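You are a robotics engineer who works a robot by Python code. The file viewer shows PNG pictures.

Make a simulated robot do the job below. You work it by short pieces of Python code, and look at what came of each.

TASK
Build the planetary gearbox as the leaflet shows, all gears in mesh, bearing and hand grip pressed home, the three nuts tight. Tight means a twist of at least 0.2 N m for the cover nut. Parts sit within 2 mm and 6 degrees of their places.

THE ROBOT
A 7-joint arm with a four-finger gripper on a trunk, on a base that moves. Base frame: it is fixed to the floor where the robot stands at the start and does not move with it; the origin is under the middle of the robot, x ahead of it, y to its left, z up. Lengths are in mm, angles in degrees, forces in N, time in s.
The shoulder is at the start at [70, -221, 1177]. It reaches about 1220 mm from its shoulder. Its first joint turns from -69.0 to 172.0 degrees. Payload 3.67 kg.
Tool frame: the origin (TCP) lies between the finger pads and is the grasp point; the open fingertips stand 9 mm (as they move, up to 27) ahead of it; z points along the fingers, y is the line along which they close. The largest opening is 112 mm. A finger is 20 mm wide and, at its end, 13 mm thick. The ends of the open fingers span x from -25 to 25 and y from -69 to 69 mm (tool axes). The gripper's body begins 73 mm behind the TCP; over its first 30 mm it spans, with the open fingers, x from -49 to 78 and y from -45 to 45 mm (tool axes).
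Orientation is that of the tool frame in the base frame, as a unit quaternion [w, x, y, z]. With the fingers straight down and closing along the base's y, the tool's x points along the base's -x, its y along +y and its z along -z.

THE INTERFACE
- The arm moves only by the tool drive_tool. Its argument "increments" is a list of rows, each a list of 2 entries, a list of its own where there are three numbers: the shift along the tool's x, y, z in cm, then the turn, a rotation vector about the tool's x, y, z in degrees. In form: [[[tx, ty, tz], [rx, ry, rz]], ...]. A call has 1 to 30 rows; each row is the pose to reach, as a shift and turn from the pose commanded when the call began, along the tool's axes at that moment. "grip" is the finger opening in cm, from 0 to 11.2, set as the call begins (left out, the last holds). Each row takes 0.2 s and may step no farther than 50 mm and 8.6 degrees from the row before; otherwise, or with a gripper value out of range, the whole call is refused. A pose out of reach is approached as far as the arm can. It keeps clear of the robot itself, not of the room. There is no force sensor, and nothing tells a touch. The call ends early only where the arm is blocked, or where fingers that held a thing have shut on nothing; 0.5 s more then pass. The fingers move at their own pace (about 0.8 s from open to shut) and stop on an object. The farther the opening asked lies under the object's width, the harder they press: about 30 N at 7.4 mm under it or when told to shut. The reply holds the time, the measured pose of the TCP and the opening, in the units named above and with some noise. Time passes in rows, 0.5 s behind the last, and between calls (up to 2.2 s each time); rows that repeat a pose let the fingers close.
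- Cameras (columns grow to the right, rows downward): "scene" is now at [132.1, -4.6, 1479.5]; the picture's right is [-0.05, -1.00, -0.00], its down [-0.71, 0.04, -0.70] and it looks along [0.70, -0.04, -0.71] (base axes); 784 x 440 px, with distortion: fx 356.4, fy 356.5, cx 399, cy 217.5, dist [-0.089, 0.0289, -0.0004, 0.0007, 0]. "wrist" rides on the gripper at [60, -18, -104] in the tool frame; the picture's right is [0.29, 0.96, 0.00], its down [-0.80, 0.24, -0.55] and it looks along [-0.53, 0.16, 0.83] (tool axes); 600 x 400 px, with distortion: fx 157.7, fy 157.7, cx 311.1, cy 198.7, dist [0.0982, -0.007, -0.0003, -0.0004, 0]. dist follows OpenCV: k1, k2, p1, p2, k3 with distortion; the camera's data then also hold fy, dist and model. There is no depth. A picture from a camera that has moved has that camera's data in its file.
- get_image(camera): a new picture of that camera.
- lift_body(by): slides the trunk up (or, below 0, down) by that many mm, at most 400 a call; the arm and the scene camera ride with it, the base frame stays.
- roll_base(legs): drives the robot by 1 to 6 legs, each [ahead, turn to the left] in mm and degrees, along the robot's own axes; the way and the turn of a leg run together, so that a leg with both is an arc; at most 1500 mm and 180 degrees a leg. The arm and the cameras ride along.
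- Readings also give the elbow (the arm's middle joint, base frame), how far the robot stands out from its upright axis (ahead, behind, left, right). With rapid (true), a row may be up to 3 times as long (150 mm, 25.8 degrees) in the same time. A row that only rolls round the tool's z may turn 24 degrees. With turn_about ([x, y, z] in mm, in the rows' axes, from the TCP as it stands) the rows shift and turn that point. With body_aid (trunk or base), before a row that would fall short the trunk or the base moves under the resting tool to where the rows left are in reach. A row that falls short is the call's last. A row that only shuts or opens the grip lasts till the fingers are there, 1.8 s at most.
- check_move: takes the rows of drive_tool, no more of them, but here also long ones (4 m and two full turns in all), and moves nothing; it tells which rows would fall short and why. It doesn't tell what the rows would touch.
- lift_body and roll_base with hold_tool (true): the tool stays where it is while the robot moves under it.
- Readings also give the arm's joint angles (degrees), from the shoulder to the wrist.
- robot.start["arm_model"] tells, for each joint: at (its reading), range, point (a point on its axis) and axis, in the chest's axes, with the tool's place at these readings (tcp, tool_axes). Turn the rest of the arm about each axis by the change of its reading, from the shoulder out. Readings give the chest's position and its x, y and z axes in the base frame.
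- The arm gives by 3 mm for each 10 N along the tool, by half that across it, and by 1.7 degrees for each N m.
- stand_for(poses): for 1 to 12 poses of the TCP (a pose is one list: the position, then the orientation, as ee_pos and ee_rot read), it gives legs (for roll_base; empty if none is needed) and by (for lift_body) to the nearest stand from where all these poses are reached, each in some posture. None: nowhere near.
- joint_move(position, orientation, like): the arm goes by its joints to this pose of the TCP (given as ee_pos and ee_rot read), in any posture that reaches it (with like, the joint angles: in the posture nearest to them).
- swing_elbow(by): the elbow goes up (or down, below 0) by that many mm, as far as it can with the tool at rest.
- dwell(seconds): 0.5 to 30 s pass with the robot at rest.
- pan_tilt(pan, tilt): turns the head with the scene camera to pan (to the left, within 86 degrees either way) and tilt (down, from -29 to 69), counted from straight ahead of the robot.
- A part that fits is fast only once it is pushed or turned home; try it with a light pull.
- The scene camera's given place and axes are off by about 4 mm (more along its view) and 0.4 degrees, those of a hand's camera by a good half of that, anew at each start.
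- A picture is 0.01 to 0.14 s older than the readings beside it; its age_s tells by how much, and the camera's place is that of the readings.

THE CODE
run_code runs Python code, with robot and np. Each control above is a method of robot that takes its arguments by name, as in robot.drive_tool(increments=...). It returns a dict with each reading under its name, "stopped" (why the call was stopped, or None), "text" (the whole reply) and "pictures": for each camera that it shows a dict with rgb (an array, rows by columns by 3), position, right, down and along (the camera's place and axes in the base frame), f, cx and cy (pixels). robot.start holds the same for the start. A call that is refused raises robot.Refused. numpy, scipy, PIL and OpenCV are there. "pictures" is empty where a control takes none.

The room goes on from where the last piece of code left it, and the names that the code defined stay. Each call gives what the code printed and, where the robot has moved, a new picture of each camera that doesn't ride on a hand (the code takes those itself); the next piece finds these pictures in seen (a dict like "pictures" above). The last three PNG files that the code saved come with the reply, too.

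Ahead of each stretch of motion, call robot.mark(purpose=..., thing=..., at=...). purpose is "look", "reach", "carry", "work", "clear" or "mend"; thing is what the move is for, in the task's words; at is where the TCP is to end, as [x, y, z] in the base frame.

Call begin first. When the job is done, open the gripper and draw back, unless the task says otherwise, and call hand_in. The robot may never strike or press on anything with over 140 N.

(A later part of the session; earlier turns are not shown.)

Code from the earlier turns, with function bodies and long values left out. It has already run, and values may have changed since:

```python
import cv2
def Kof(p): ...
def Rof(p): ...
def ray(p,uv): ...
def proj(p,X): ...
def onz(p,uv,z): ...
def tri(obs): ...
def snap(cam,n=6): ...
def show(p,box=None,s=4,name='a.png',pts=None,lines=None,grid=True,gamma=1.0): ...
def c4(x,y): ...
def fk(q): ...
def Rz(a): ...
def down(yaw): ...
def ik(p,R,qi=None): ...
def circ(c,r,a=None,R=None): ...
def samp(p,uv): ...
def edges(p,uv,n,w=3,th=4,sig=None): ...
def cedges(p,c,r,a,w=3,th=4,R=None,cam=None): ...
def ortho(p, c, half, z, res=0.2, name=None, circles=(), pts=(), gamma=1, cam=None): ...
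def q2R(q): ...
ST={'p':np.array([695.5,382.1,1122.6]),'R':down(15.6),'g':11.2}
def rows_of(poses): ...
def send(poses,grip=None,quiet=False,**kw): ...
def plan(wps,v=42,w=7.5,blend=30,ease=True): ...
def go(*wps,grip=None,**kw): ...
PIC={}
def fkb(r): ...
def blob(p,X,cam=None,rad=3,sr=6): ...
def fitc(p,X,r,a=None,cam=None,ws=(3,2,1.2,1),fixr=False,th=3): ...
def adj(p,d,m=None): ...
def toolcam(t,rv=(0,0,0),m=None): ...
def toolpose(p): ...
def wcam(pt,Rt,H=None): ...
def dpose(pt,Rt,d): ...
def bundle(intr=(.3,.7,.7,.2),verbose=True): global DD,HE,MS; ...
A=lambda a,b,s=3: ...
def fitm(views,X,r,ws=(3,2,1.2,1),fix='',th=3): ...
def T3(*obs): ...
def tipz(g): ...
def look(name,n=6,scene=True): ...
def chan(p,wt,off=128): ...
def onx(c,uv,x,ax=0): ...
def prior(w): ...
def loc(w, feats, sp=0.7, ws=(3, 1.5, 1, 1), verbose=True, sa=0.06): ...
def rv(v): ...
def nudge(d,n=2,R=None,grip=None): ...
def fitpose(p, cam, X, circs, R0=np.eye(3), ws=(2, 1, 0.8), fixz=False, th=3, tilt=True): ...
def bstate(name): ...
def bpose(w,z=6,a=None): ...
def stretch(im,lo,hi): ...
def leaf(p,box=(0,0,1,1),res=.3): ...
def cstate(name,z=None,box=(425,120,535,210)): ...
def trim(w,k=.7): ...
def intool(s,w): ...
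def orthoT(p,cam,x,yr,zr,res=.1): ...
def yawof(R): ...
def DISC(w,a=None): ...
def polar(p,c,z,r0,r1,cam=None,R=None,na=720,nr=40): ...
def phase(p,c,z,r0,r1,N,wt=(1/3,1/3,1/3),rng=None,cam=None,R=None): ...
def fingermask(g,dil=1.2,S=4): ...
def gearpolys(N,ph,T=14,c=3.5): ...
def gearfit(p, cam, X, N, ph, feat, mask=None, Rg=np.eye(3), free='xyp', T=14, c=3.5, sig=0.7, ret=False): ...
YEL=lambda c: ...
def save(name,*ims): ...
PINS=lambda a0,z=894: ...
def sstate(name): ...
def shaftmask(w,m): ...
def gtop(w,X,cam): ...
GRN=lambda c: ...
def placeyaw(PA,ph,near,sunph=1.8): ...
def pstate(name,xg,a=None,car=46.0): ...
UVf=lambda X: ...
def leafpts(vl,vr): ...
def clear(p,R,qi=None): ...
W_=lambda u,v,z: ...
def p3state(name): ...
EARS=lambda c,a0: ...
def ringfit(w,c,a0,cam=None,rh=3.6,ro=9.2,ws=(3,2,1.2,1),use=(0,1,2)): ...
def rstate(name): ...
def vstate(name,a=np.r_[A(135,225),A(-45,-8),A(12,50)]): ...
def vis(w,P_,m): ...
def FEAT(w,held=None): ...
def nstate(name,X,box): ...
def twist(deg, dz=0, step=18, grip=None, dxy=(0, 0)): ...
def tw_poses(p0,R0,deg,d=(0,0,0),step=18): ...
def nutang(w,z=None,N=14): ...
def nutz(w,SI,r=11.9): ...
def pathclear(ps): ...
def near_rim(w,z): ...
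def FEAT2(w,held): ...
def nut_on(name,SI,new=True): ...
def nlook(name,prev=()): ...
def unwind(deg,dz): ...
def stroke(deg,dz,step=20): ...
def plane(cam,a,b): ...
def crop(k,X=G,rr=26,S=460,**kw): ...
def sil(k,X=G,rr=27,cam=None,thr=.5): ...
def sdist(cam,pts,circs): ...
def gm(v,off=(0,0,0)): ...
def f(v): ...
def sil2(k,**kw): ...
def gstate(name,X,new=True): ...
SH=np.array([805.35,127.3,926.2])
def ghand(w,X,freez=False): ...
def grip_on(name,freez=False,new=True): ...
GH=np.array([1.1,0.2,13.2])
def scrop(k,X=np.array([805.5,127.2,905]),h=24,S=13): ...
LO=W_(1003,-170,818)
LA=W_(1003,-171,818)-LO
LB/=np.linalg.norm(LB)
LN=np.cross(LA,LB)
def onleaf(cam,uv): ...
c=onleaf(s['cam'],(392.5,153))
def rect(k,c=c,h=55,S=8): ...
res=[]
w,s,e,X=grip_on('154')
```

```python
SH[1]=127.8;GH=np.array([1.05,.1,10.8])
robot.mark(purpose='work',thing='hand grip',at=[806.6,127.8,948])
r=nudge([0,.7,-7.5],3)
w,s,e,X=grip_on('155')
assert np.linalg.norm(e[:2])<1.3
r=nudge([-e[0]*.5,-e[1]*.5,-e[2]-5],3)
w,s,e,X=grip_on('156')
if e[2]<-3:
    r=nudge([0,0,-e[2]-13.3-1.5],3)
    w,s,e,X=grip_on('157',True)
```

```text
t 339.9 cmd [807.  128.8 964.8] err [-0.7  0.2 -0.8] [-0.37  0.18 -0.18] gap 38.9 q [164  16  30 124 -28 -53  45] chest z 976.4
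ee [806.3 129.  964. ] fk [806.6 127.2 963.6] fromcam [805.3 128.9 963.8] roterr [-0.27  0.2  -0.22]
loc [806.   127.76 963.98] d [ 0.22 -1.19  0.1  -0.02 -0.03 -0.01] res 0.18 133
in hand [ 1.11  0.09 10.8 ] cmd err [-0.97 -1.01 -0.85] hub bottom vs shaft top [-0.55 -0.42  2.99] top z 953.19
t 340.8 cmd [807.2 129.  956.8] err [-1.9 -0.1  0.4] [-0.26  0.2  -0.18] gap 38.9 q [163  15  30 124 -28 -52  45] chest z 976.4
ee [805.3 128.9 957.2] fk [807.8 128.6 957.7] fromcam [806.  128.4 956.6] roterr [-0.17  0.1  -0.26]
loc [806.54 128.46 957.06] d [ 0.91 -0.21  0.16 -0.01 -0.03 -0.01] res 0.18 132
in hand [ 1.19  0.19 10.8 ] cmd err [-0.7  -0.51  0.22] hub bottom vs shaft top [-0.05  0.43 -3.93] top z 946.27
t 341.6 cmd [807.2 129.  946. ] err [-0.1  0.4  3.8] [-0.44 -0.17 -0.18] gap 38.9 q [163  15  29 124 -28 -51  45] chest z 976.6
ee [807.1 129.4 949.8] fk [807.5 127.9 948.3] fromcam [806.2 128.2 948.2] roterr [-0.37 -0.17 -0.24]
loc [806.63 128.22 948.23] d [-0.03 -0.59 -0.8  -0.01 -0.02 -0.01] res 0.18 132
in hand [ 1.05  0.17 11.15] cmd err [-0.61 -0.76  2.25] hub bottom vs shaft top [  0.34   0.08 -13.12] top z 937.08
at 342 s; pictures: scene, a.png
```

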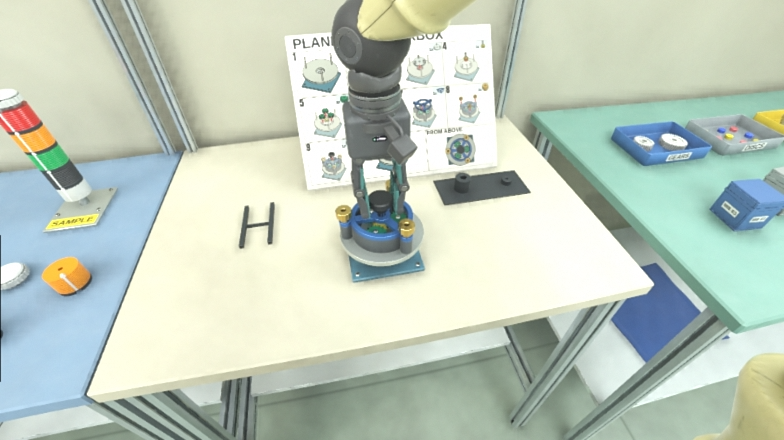

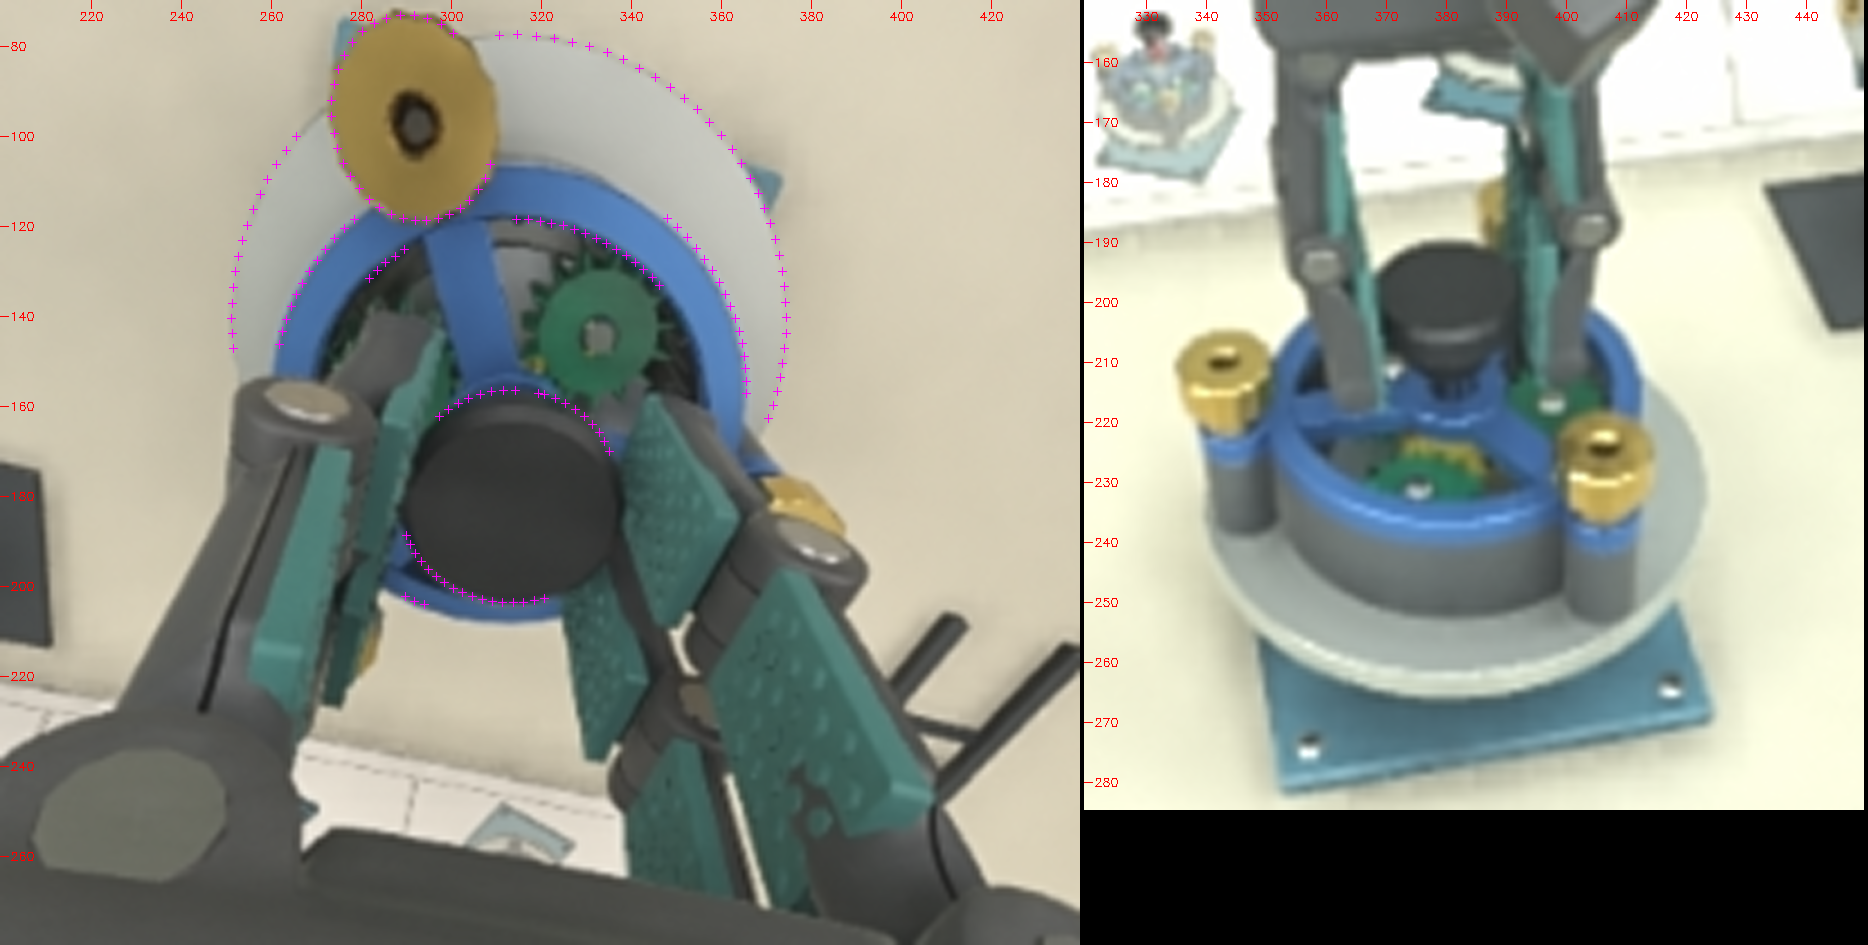

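```python
p0=ST['p'].copy();R0=ST['R'].copy()
r=send([(p0+[0,-.1*i,-z],R0) for i,z in enumerate((3.5,7,10.5,13.2,13.2))])
w,s,e,X=grip_on('158',True);GH[2]=X[2];zt=w['tp'][0][2]
robot.mark(purpose='work',thing='hand grip',at=[806.6,127.8,zt+3.5])
r=nudge([0,0,zt+3.8-ST['p'][2]],5)
w,s,e,X=grip_on('159',True);GH[2]=X[2]
save('b.png',*[scrop('s'+k) for k in('152','158','159')])
save('c.png',*[show(PIC['w'+k],(295,125,345,170),12,None,gamma=.8) for k in('152','158','159')])
```

```text
t 342.9 cmd [807.2 128.6 932.8] err [-0.6  0.8 13. ] [-0.34 -0.04 -0.18] gap 38.9 q [162  15  30 124 -29 -51  46] chest z 976.7
ee [806.6 129.4 945.8] fk [806.  129.8 945.5] fromcam [807.8 127.9 945.3] roterr [-0.21 -0.07 -0.24]
loc [806.52 127.94 945.51] d [-0.66 -0.7  -0.06 -0.   -0.02 -0.  ] res 0.19 137
in hand [1.05 0.14 8.78] cmd err [-0.73 -0.63 12.73] hub bottom vs shaft top [  0.17  -0.11 -13.47] top z 936.73
t 344.2 cmd [807.2 128.6 949.3] err [-1.2 -0.3 -0.6] [-0.37  0.18 -0.3 ] gap 38.9 q [162  15  30 124 -28 -51  45] chest z 975.9
ee [806.  128.3 948.7] fk [806.5 129.2 948.4] fromcam [805.7 128.6 948.5] roterr [-0.38  0.08 -0.28]
loc [806.86 128.12 948.34] d [ 1.01 -0.3  -0.26 -0.   -0.03 -0.01] res 0.17 130
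in hand [1.05 0.26 8.84] cmd err [-0.39 -0.45 -0.97] hub bottom vs shaft top [  0.39   0.09 -10.69] top z 939.51
at 344 s; pictures: scene, a.png, b.png, c.png
```

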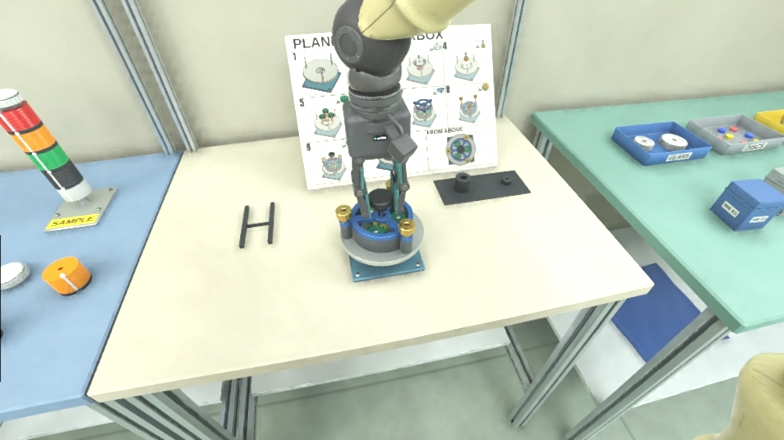

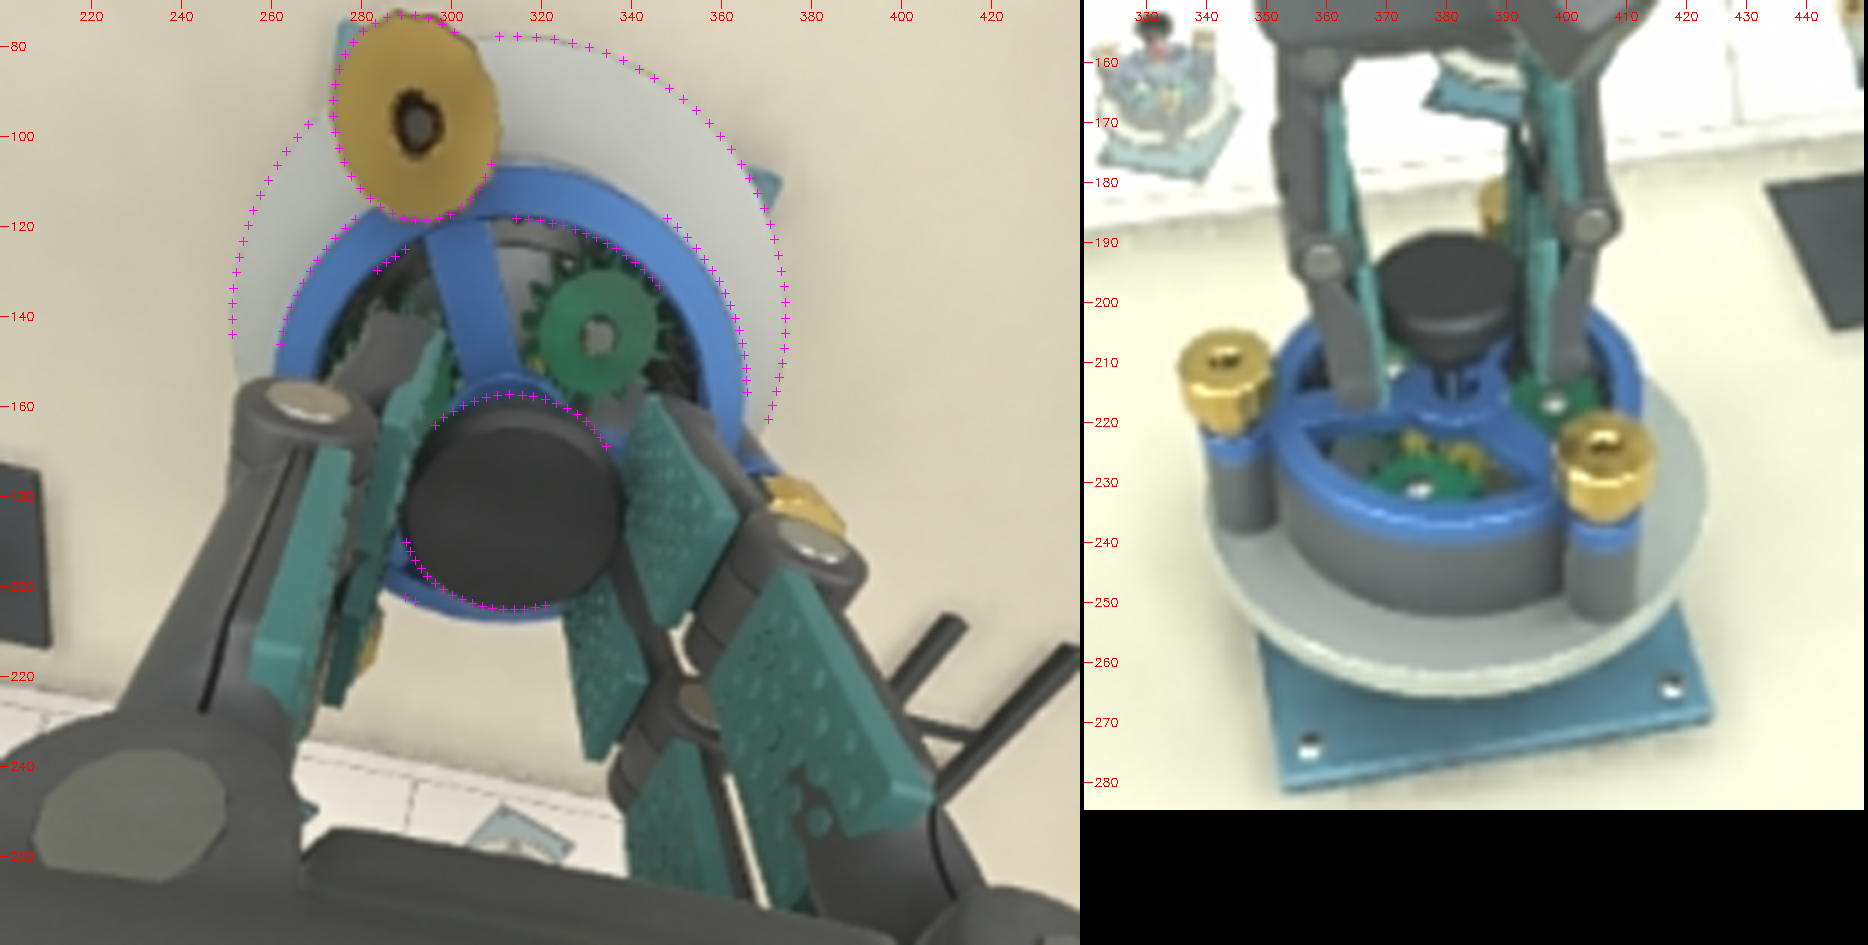

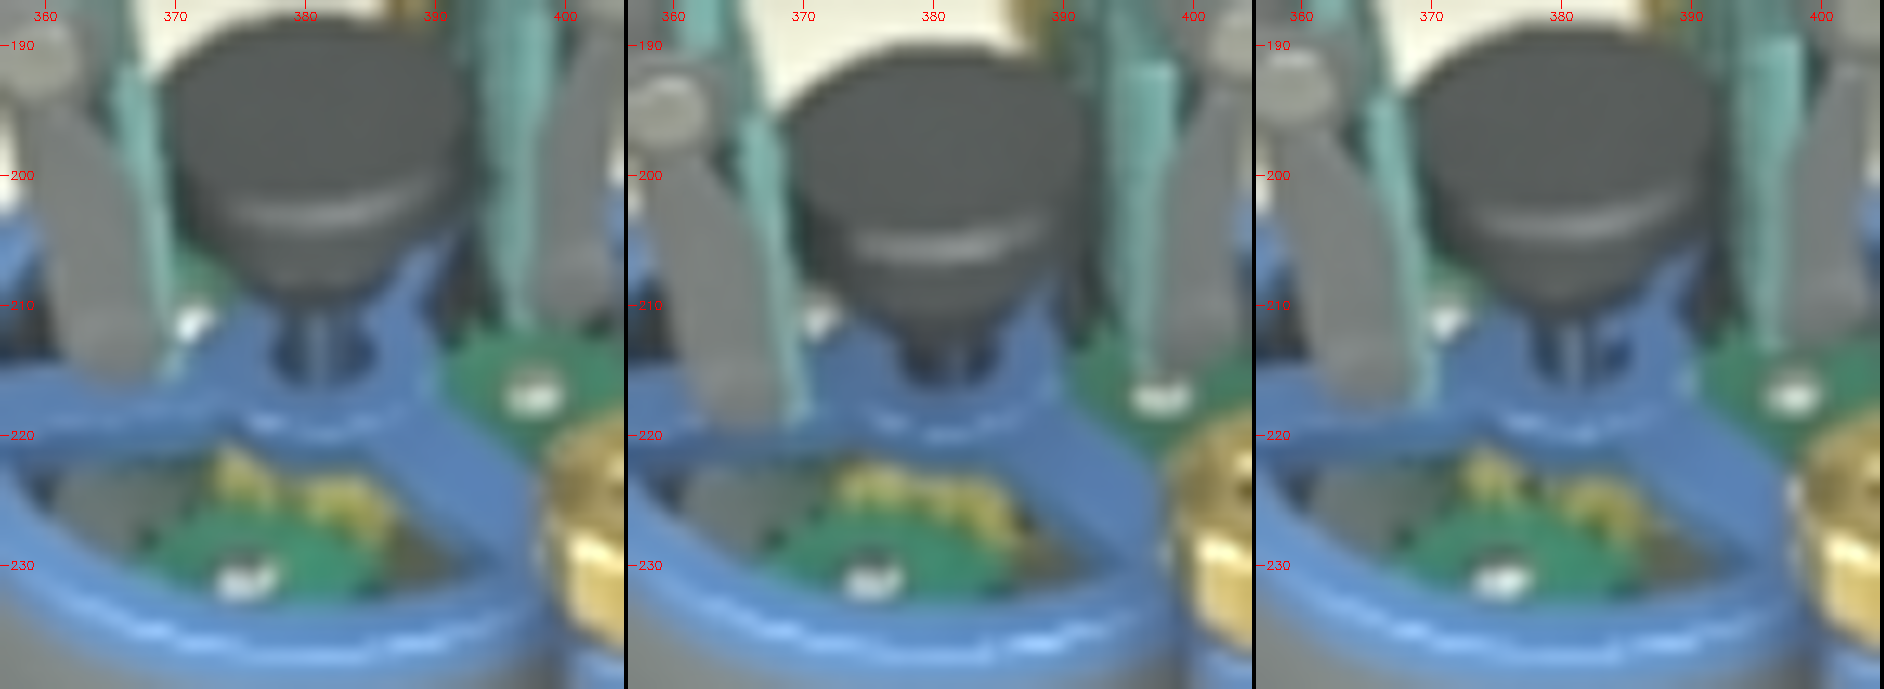

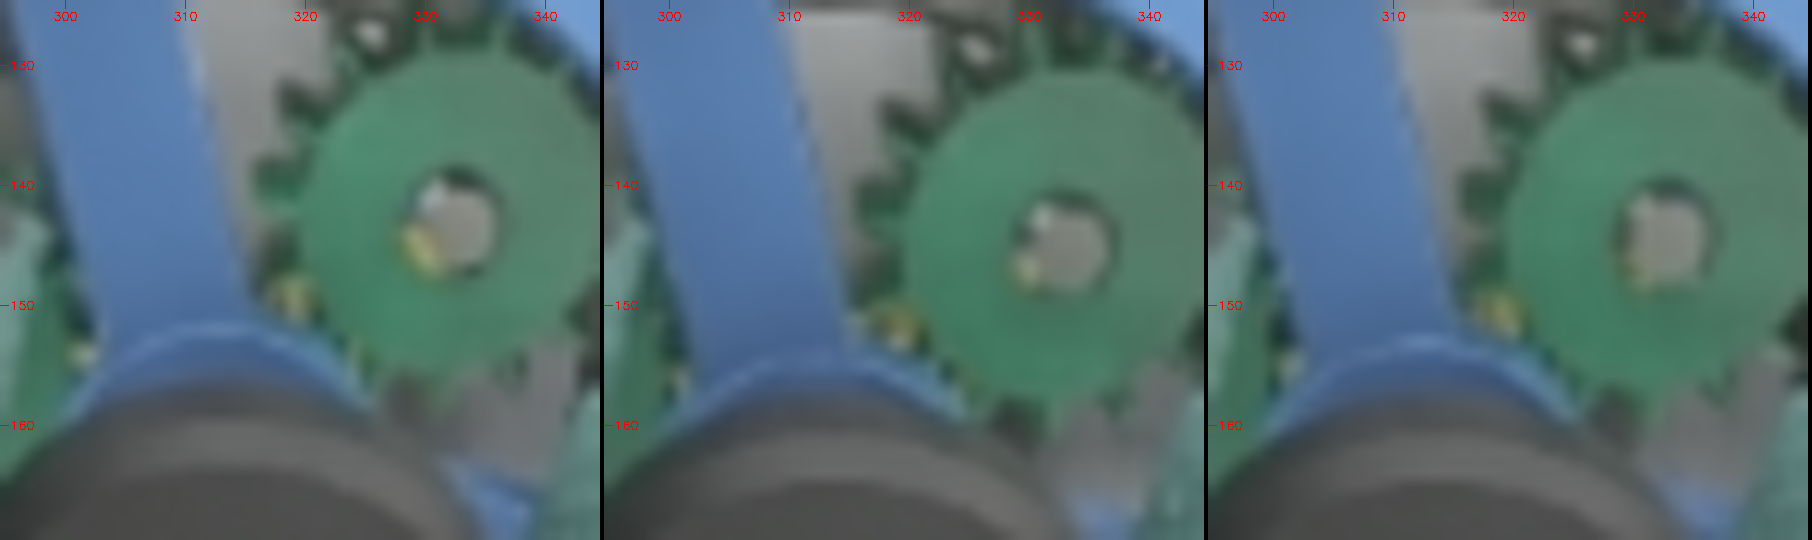

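```python
w,s=look('160',n=16)
ref=PIC['s158']['rgb'].astype(np.float32)
def aligned(k):
    im=PIC[k]['rgb'].astype(np.float32);m=np.zeros(im.shape[:2],np.uint8);m[232:280,335:428]=1
    M=np.eye(2,3,dtype=np.float32);_,M=cv2.findTransformECC(ref.mean(2),im.mean(2),M,cv2.MOTION_TRANSLATION,(3,100,1e-6),m,1)
    return cv2.warpAffine(im,M,im.shape[1::-1],flags=cv2.INTER_CUBIC|cv2.WARP_INVERSE_MAP)
AL={}
for k in range(144,161):
    im=AL[k]=aligned('s%d'%k);c=im[217:234,370:391];Y=np.clip((c[...,0]-c[...,2])-12,0,None)
    yy=np.arange(217,234)[:,None];R_=Y[:,13:18]
    print(k,round(float((Y*yy).sum()/Y.sum()),2),round(float((R_*yy).sum()/R_.sum()),2),int(Y.sum()),np.round(R_.sum(1)[8:15]).astype(int))
sh=lambda ks:show({'rgb':np.mean([AL[k] for k in ks],0)},(364,208,394,236),15,None,gamma=.8)
save('a.png',sh([148,149,150,157,158]),sh([151]),sh([159,160]),sh([152]))
# wrist: rectify onto the sun's top plane
def rectw(k,z=892,h=24,S=9):
    g=np.arange(-h,h,1/S);a,b=np.meshgrid(g,g);P=np.stack([795-b,125-a,np.full_like(a,z)],-1)
    uv=proj(PIC[k]['cam'],P.reshape(-1,3)).reshape(*a.shape,2).astype(np.float32)
    return np.clip(1.3*cv2.remap(PIC[k]['rgb'].astype(np.float32),uv[...,0],uv[...,1],cv2.INTER_CUBIC),0,255).astype(np.uint8)
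save('b.png',*[rectw('w%d'%k) for k in(157,151,159,152)])
```

```text
ee [806.  128.3 948.7] fk [806.5 129.2 948.4] fromcam [805.7 128.6 948.5] roterr [-0.38  0.08 -0.28]
144 225.17 226.3 944 [ 91 132 116  60   8   0   0]
145 225.06 226.16 993 [ 98 129 106  50   3   0   0]
146 225.08 226.09 1116 [113 138 113  55   5   0   0]
147 225.01 226.05 1142 [114 140 112  50   2   0   0]
148 225.06 226.3 1276 [105 143 125  72  16   0   0]
149 225.25 226.24 1206 [119 158 134  70  15   0   0]
150 225.5 226.33 983 [112 162 142  76  14   0   0]
151 225.37 226.13 901 [118 154 128  59   6   0   0]
152 224.86 225.74 1023 [134 153  95  17   0   0   0]
153 225.15 226.04 1075 [119 155 121  47   2   0   0]
154 224.99 225.99 725 [ 83 103  74  26   0   0   0]
155 225.12 226.06 702 [ 85 104  77  35   2   0   0]
156 225.27 226.13 774 [ 95 120  94  47   5   0   0]
157 224.94 225.98 1103 [109 133 104  36   0   0   0]
158 225.13 226.18 1109 [110 149 123  56   4   0   0]
159 224.88 225.85 740 [101 125  83  10   0   0   0]
160 224.87 225.84 740 [100 123  82  10   0   0   0]
at 344 s; pictures: a.png, b.png
```

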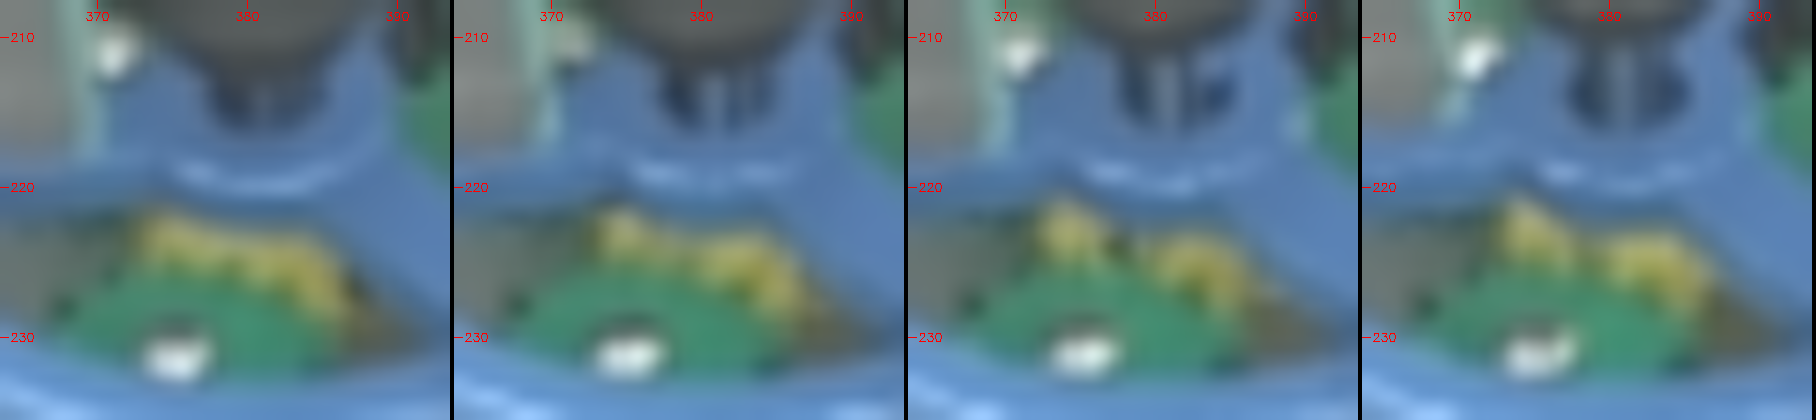

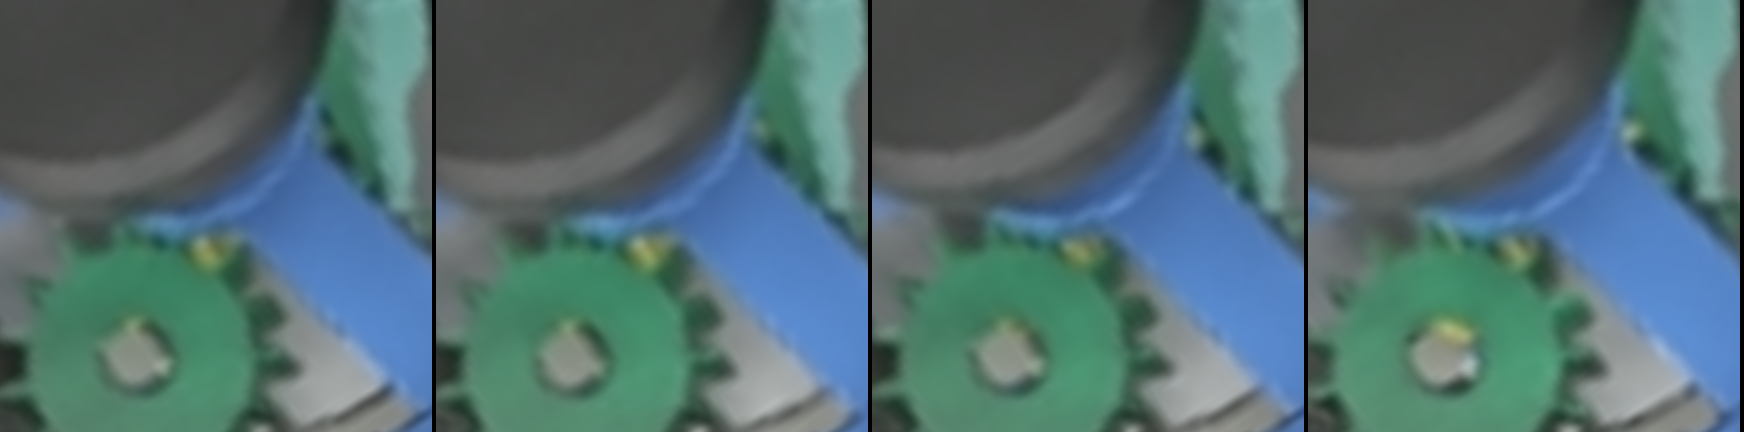

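```python
cL=onleaf(PIC['s124']['cam'],(392.5,153))
base=rect('w125',cL).astype(np.float32);acc=[base]
msk=np.zeros(base.shape[:2],np.uint8);msk[150:800,120:760]=1
for k in('w126','w127','w128','w130','w132','w134'):
    im=rect(k,cL).astype(np.float32);H=np.eye(3,dtype=np.float32)
    if (im[170:800,180:700].sum(2)==0).mean()>0: print(k,'cut');continue
    _,H=cv2.findTransformECC(base.mean(2),im.mean(2),H,cv2.MOTION_HOMOGRAPHY,(3,100,1e-6),msk,5)
    acc.append(cv2.warpPerspective(im,H,im.shape[1::-1],flags=cv2.INTER_CUBIC|cv2.WARP_INVERSE_MAP))
LF={'rgb':np.mean(acc,0)};print(len(acc))
def dark(c,r=20):
    g=LF['rgb'].mean(2);c=np.array(c,float)
    for _ in range(6):
        yy,xx=np.mgrid[:880,:880];m=((xx-c[0])**2+((yy-c[1])/.64)**2<(r+6)**2);wt=np.clip(np.percentile(g[m],85)-g-15,0,None)*m;c=np.array([(wt*xx).sum(),(wt*yy).sum()])/wt.sum()
    return c
NC=np.array([dark(c) for c in((236,228),(621,207),(456,431))]);m=NC.mean(0);sx,sy=np.sqrt(2/3*((NC-m)**2).sum(0))/58.3;sz=np.sqrt(sx**2-sy**2);print(NC,m,sx,sy,sz)
aa=np.radians(np.arange(0,361,5));EL=lambda r,z,c=m:np.c_[c[0]+sx*r*np.cos(aa),c[1]+sy*r*np.sin(aa)-sz*(z-922.8)]
zt_=936.9;Ls=[EL(17.75,zt_),EL(19.85,zt_-2.1)[:37],EL(19.85,zt_-10.3)[:37],EL(11.06,zt_-23.8)[:37],EL(69.1,866.7)]+[EL(11.9,922.8,c) for c in NC]
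save('a.png',show(LF,(340,170,540,410),4.5,None,gamma=.7),show(LF,(340,170,540,410),4.5,None,lines=Ls,gamma=.7))
save('b.png',show(LF,(120,150,760,700),2.2,None,lines=Ls,gamma=.8))
```

```text
w128 cut
w130 cut
w132 cut
w134 cut
3
[[236.23852348 227.37335414]
 [621.1138836  206.79420996]
 [457.17294563 431.77220985]] [438.17511757 288.64659132] 3.8253607341182563 2.4634293263560774 2.926585160247794
at 344 s; pictures: a.png, b.png
```

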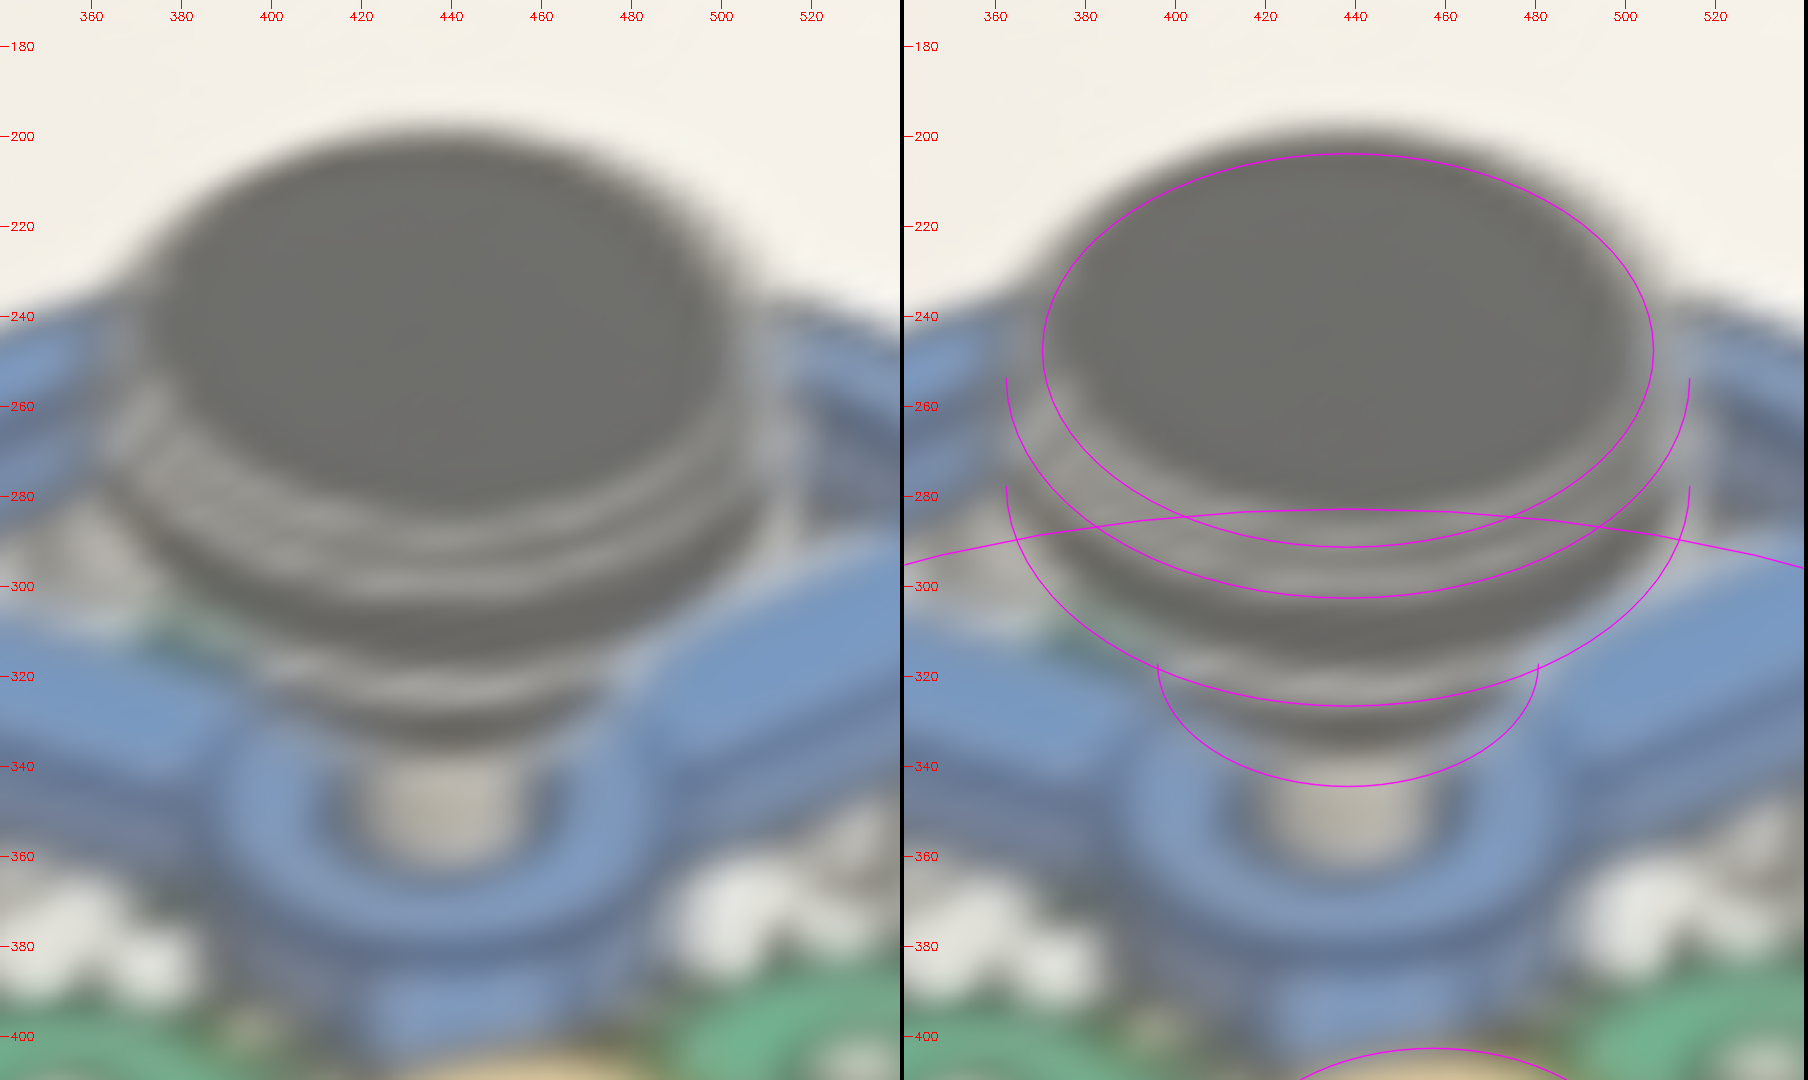

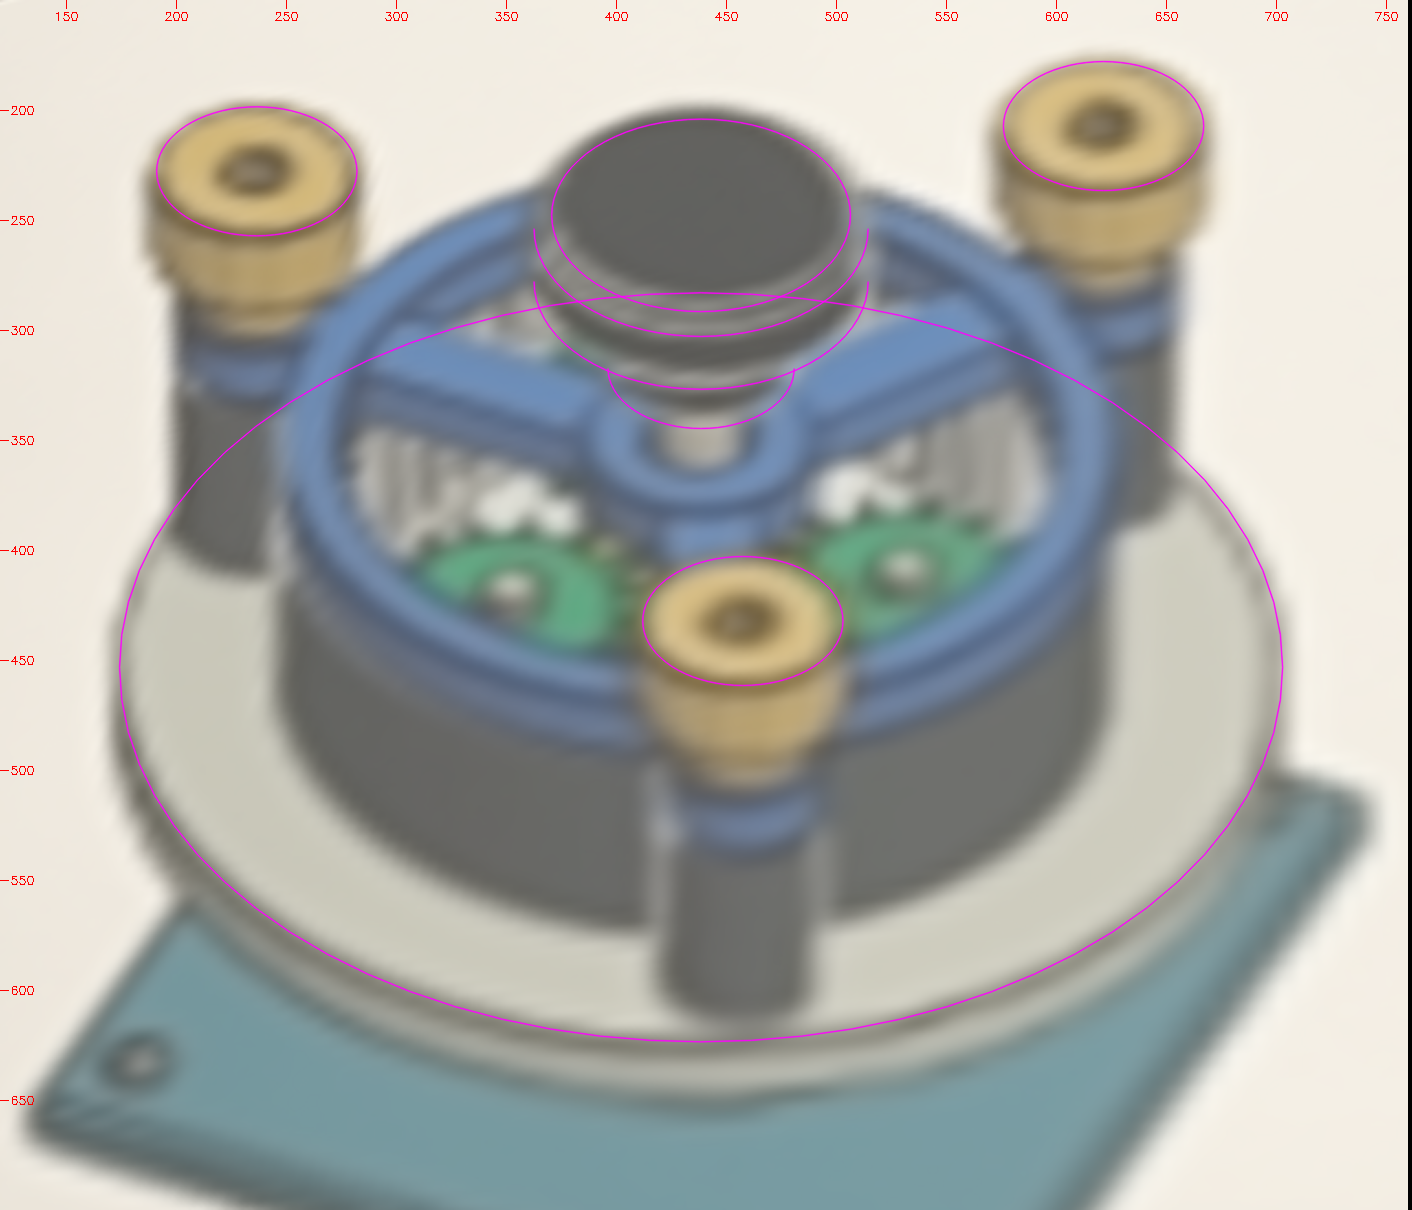

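```python
robot.mark(purpose='work',thing='hand grip',at=[806.6,128,945.5])
p0=ST['p'].copy();R0=ST['R'].copy();P_=lambda z:(np.r_[p0[:2],z],R0)
r=send([P_(z) for z in(946,942.5,939,935.5,933,933)])
w,s,e,X=grip_on('161',True);GH[2]=X[2];zt=w['tp'][0][2]
robot.mark(purpose='clear',thing='hand grip',at=[806.6,128,985])
r=send([P_(z) for z in(zt-8,zt-4,zt-2)])
r=send([P_(z) for z in(zt-2,zt+5,zt+20,985)],grip=49)
w,s=look('162');F=FEAT2(w,None);loc(w,F)
save('b.png',show(w,(230,70,400,230),6,None),show(s,(320,150,450,285),6,None))
```

```text
t 345.5 cmd [807.2 128.6 933. ] err [ 0.4 -0.3 13.1] [-0.34 -0.04 -0.3 ] gap 38.9 q [162  15  29 124 -29 -50  45] chest z 977.2
ee [807.6 128.3 946.1] fk [806.4 128.1 946.2] fromcam [807.3 128.1 946.7] roterr [-0.28  0.04 -0.24]
loc [807.27 127.85 945.86] d [-0.16 -0.32 -0.54 -0.01 -0.02 -0.  ] res 0.18 135
in hand [1.05 0.01 8.6 ] cmd err [ 0.03 -0.72 12.86] hub bottom vs shaft top [  0.9   -0.37 -12.94] top z 937.26
t 346.4 cmd [807.2 128.6 943.9] err [ 0.7 -0.3  2.3] [-0.27  0.31 -0.3 ] gap 38.9 q [162  15  29 124 -28 -51  45] chest z 978.0
t 347.8 cmd [807.2 128.6 985. ] err [ 0.6 -3.1 -0.2] [ 0.01 -0.11 -0.18] gap 49.6 q [165  17  30 123 -27 -55  44] chest z 977.9
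ee [807.8 125.5 984.8] fk [808.1 125.8 986.4] fromcam [806.5 126.9 984.3] roterr [ 0.06 -0.11 -0.17]
loc [807.34 126.26 983.51] d [ 0.2   0.04 -1.06 -0.   -0.02 -0.01] res 0.17 163
at 348 s; pictures: scene, a.png, b.png
```

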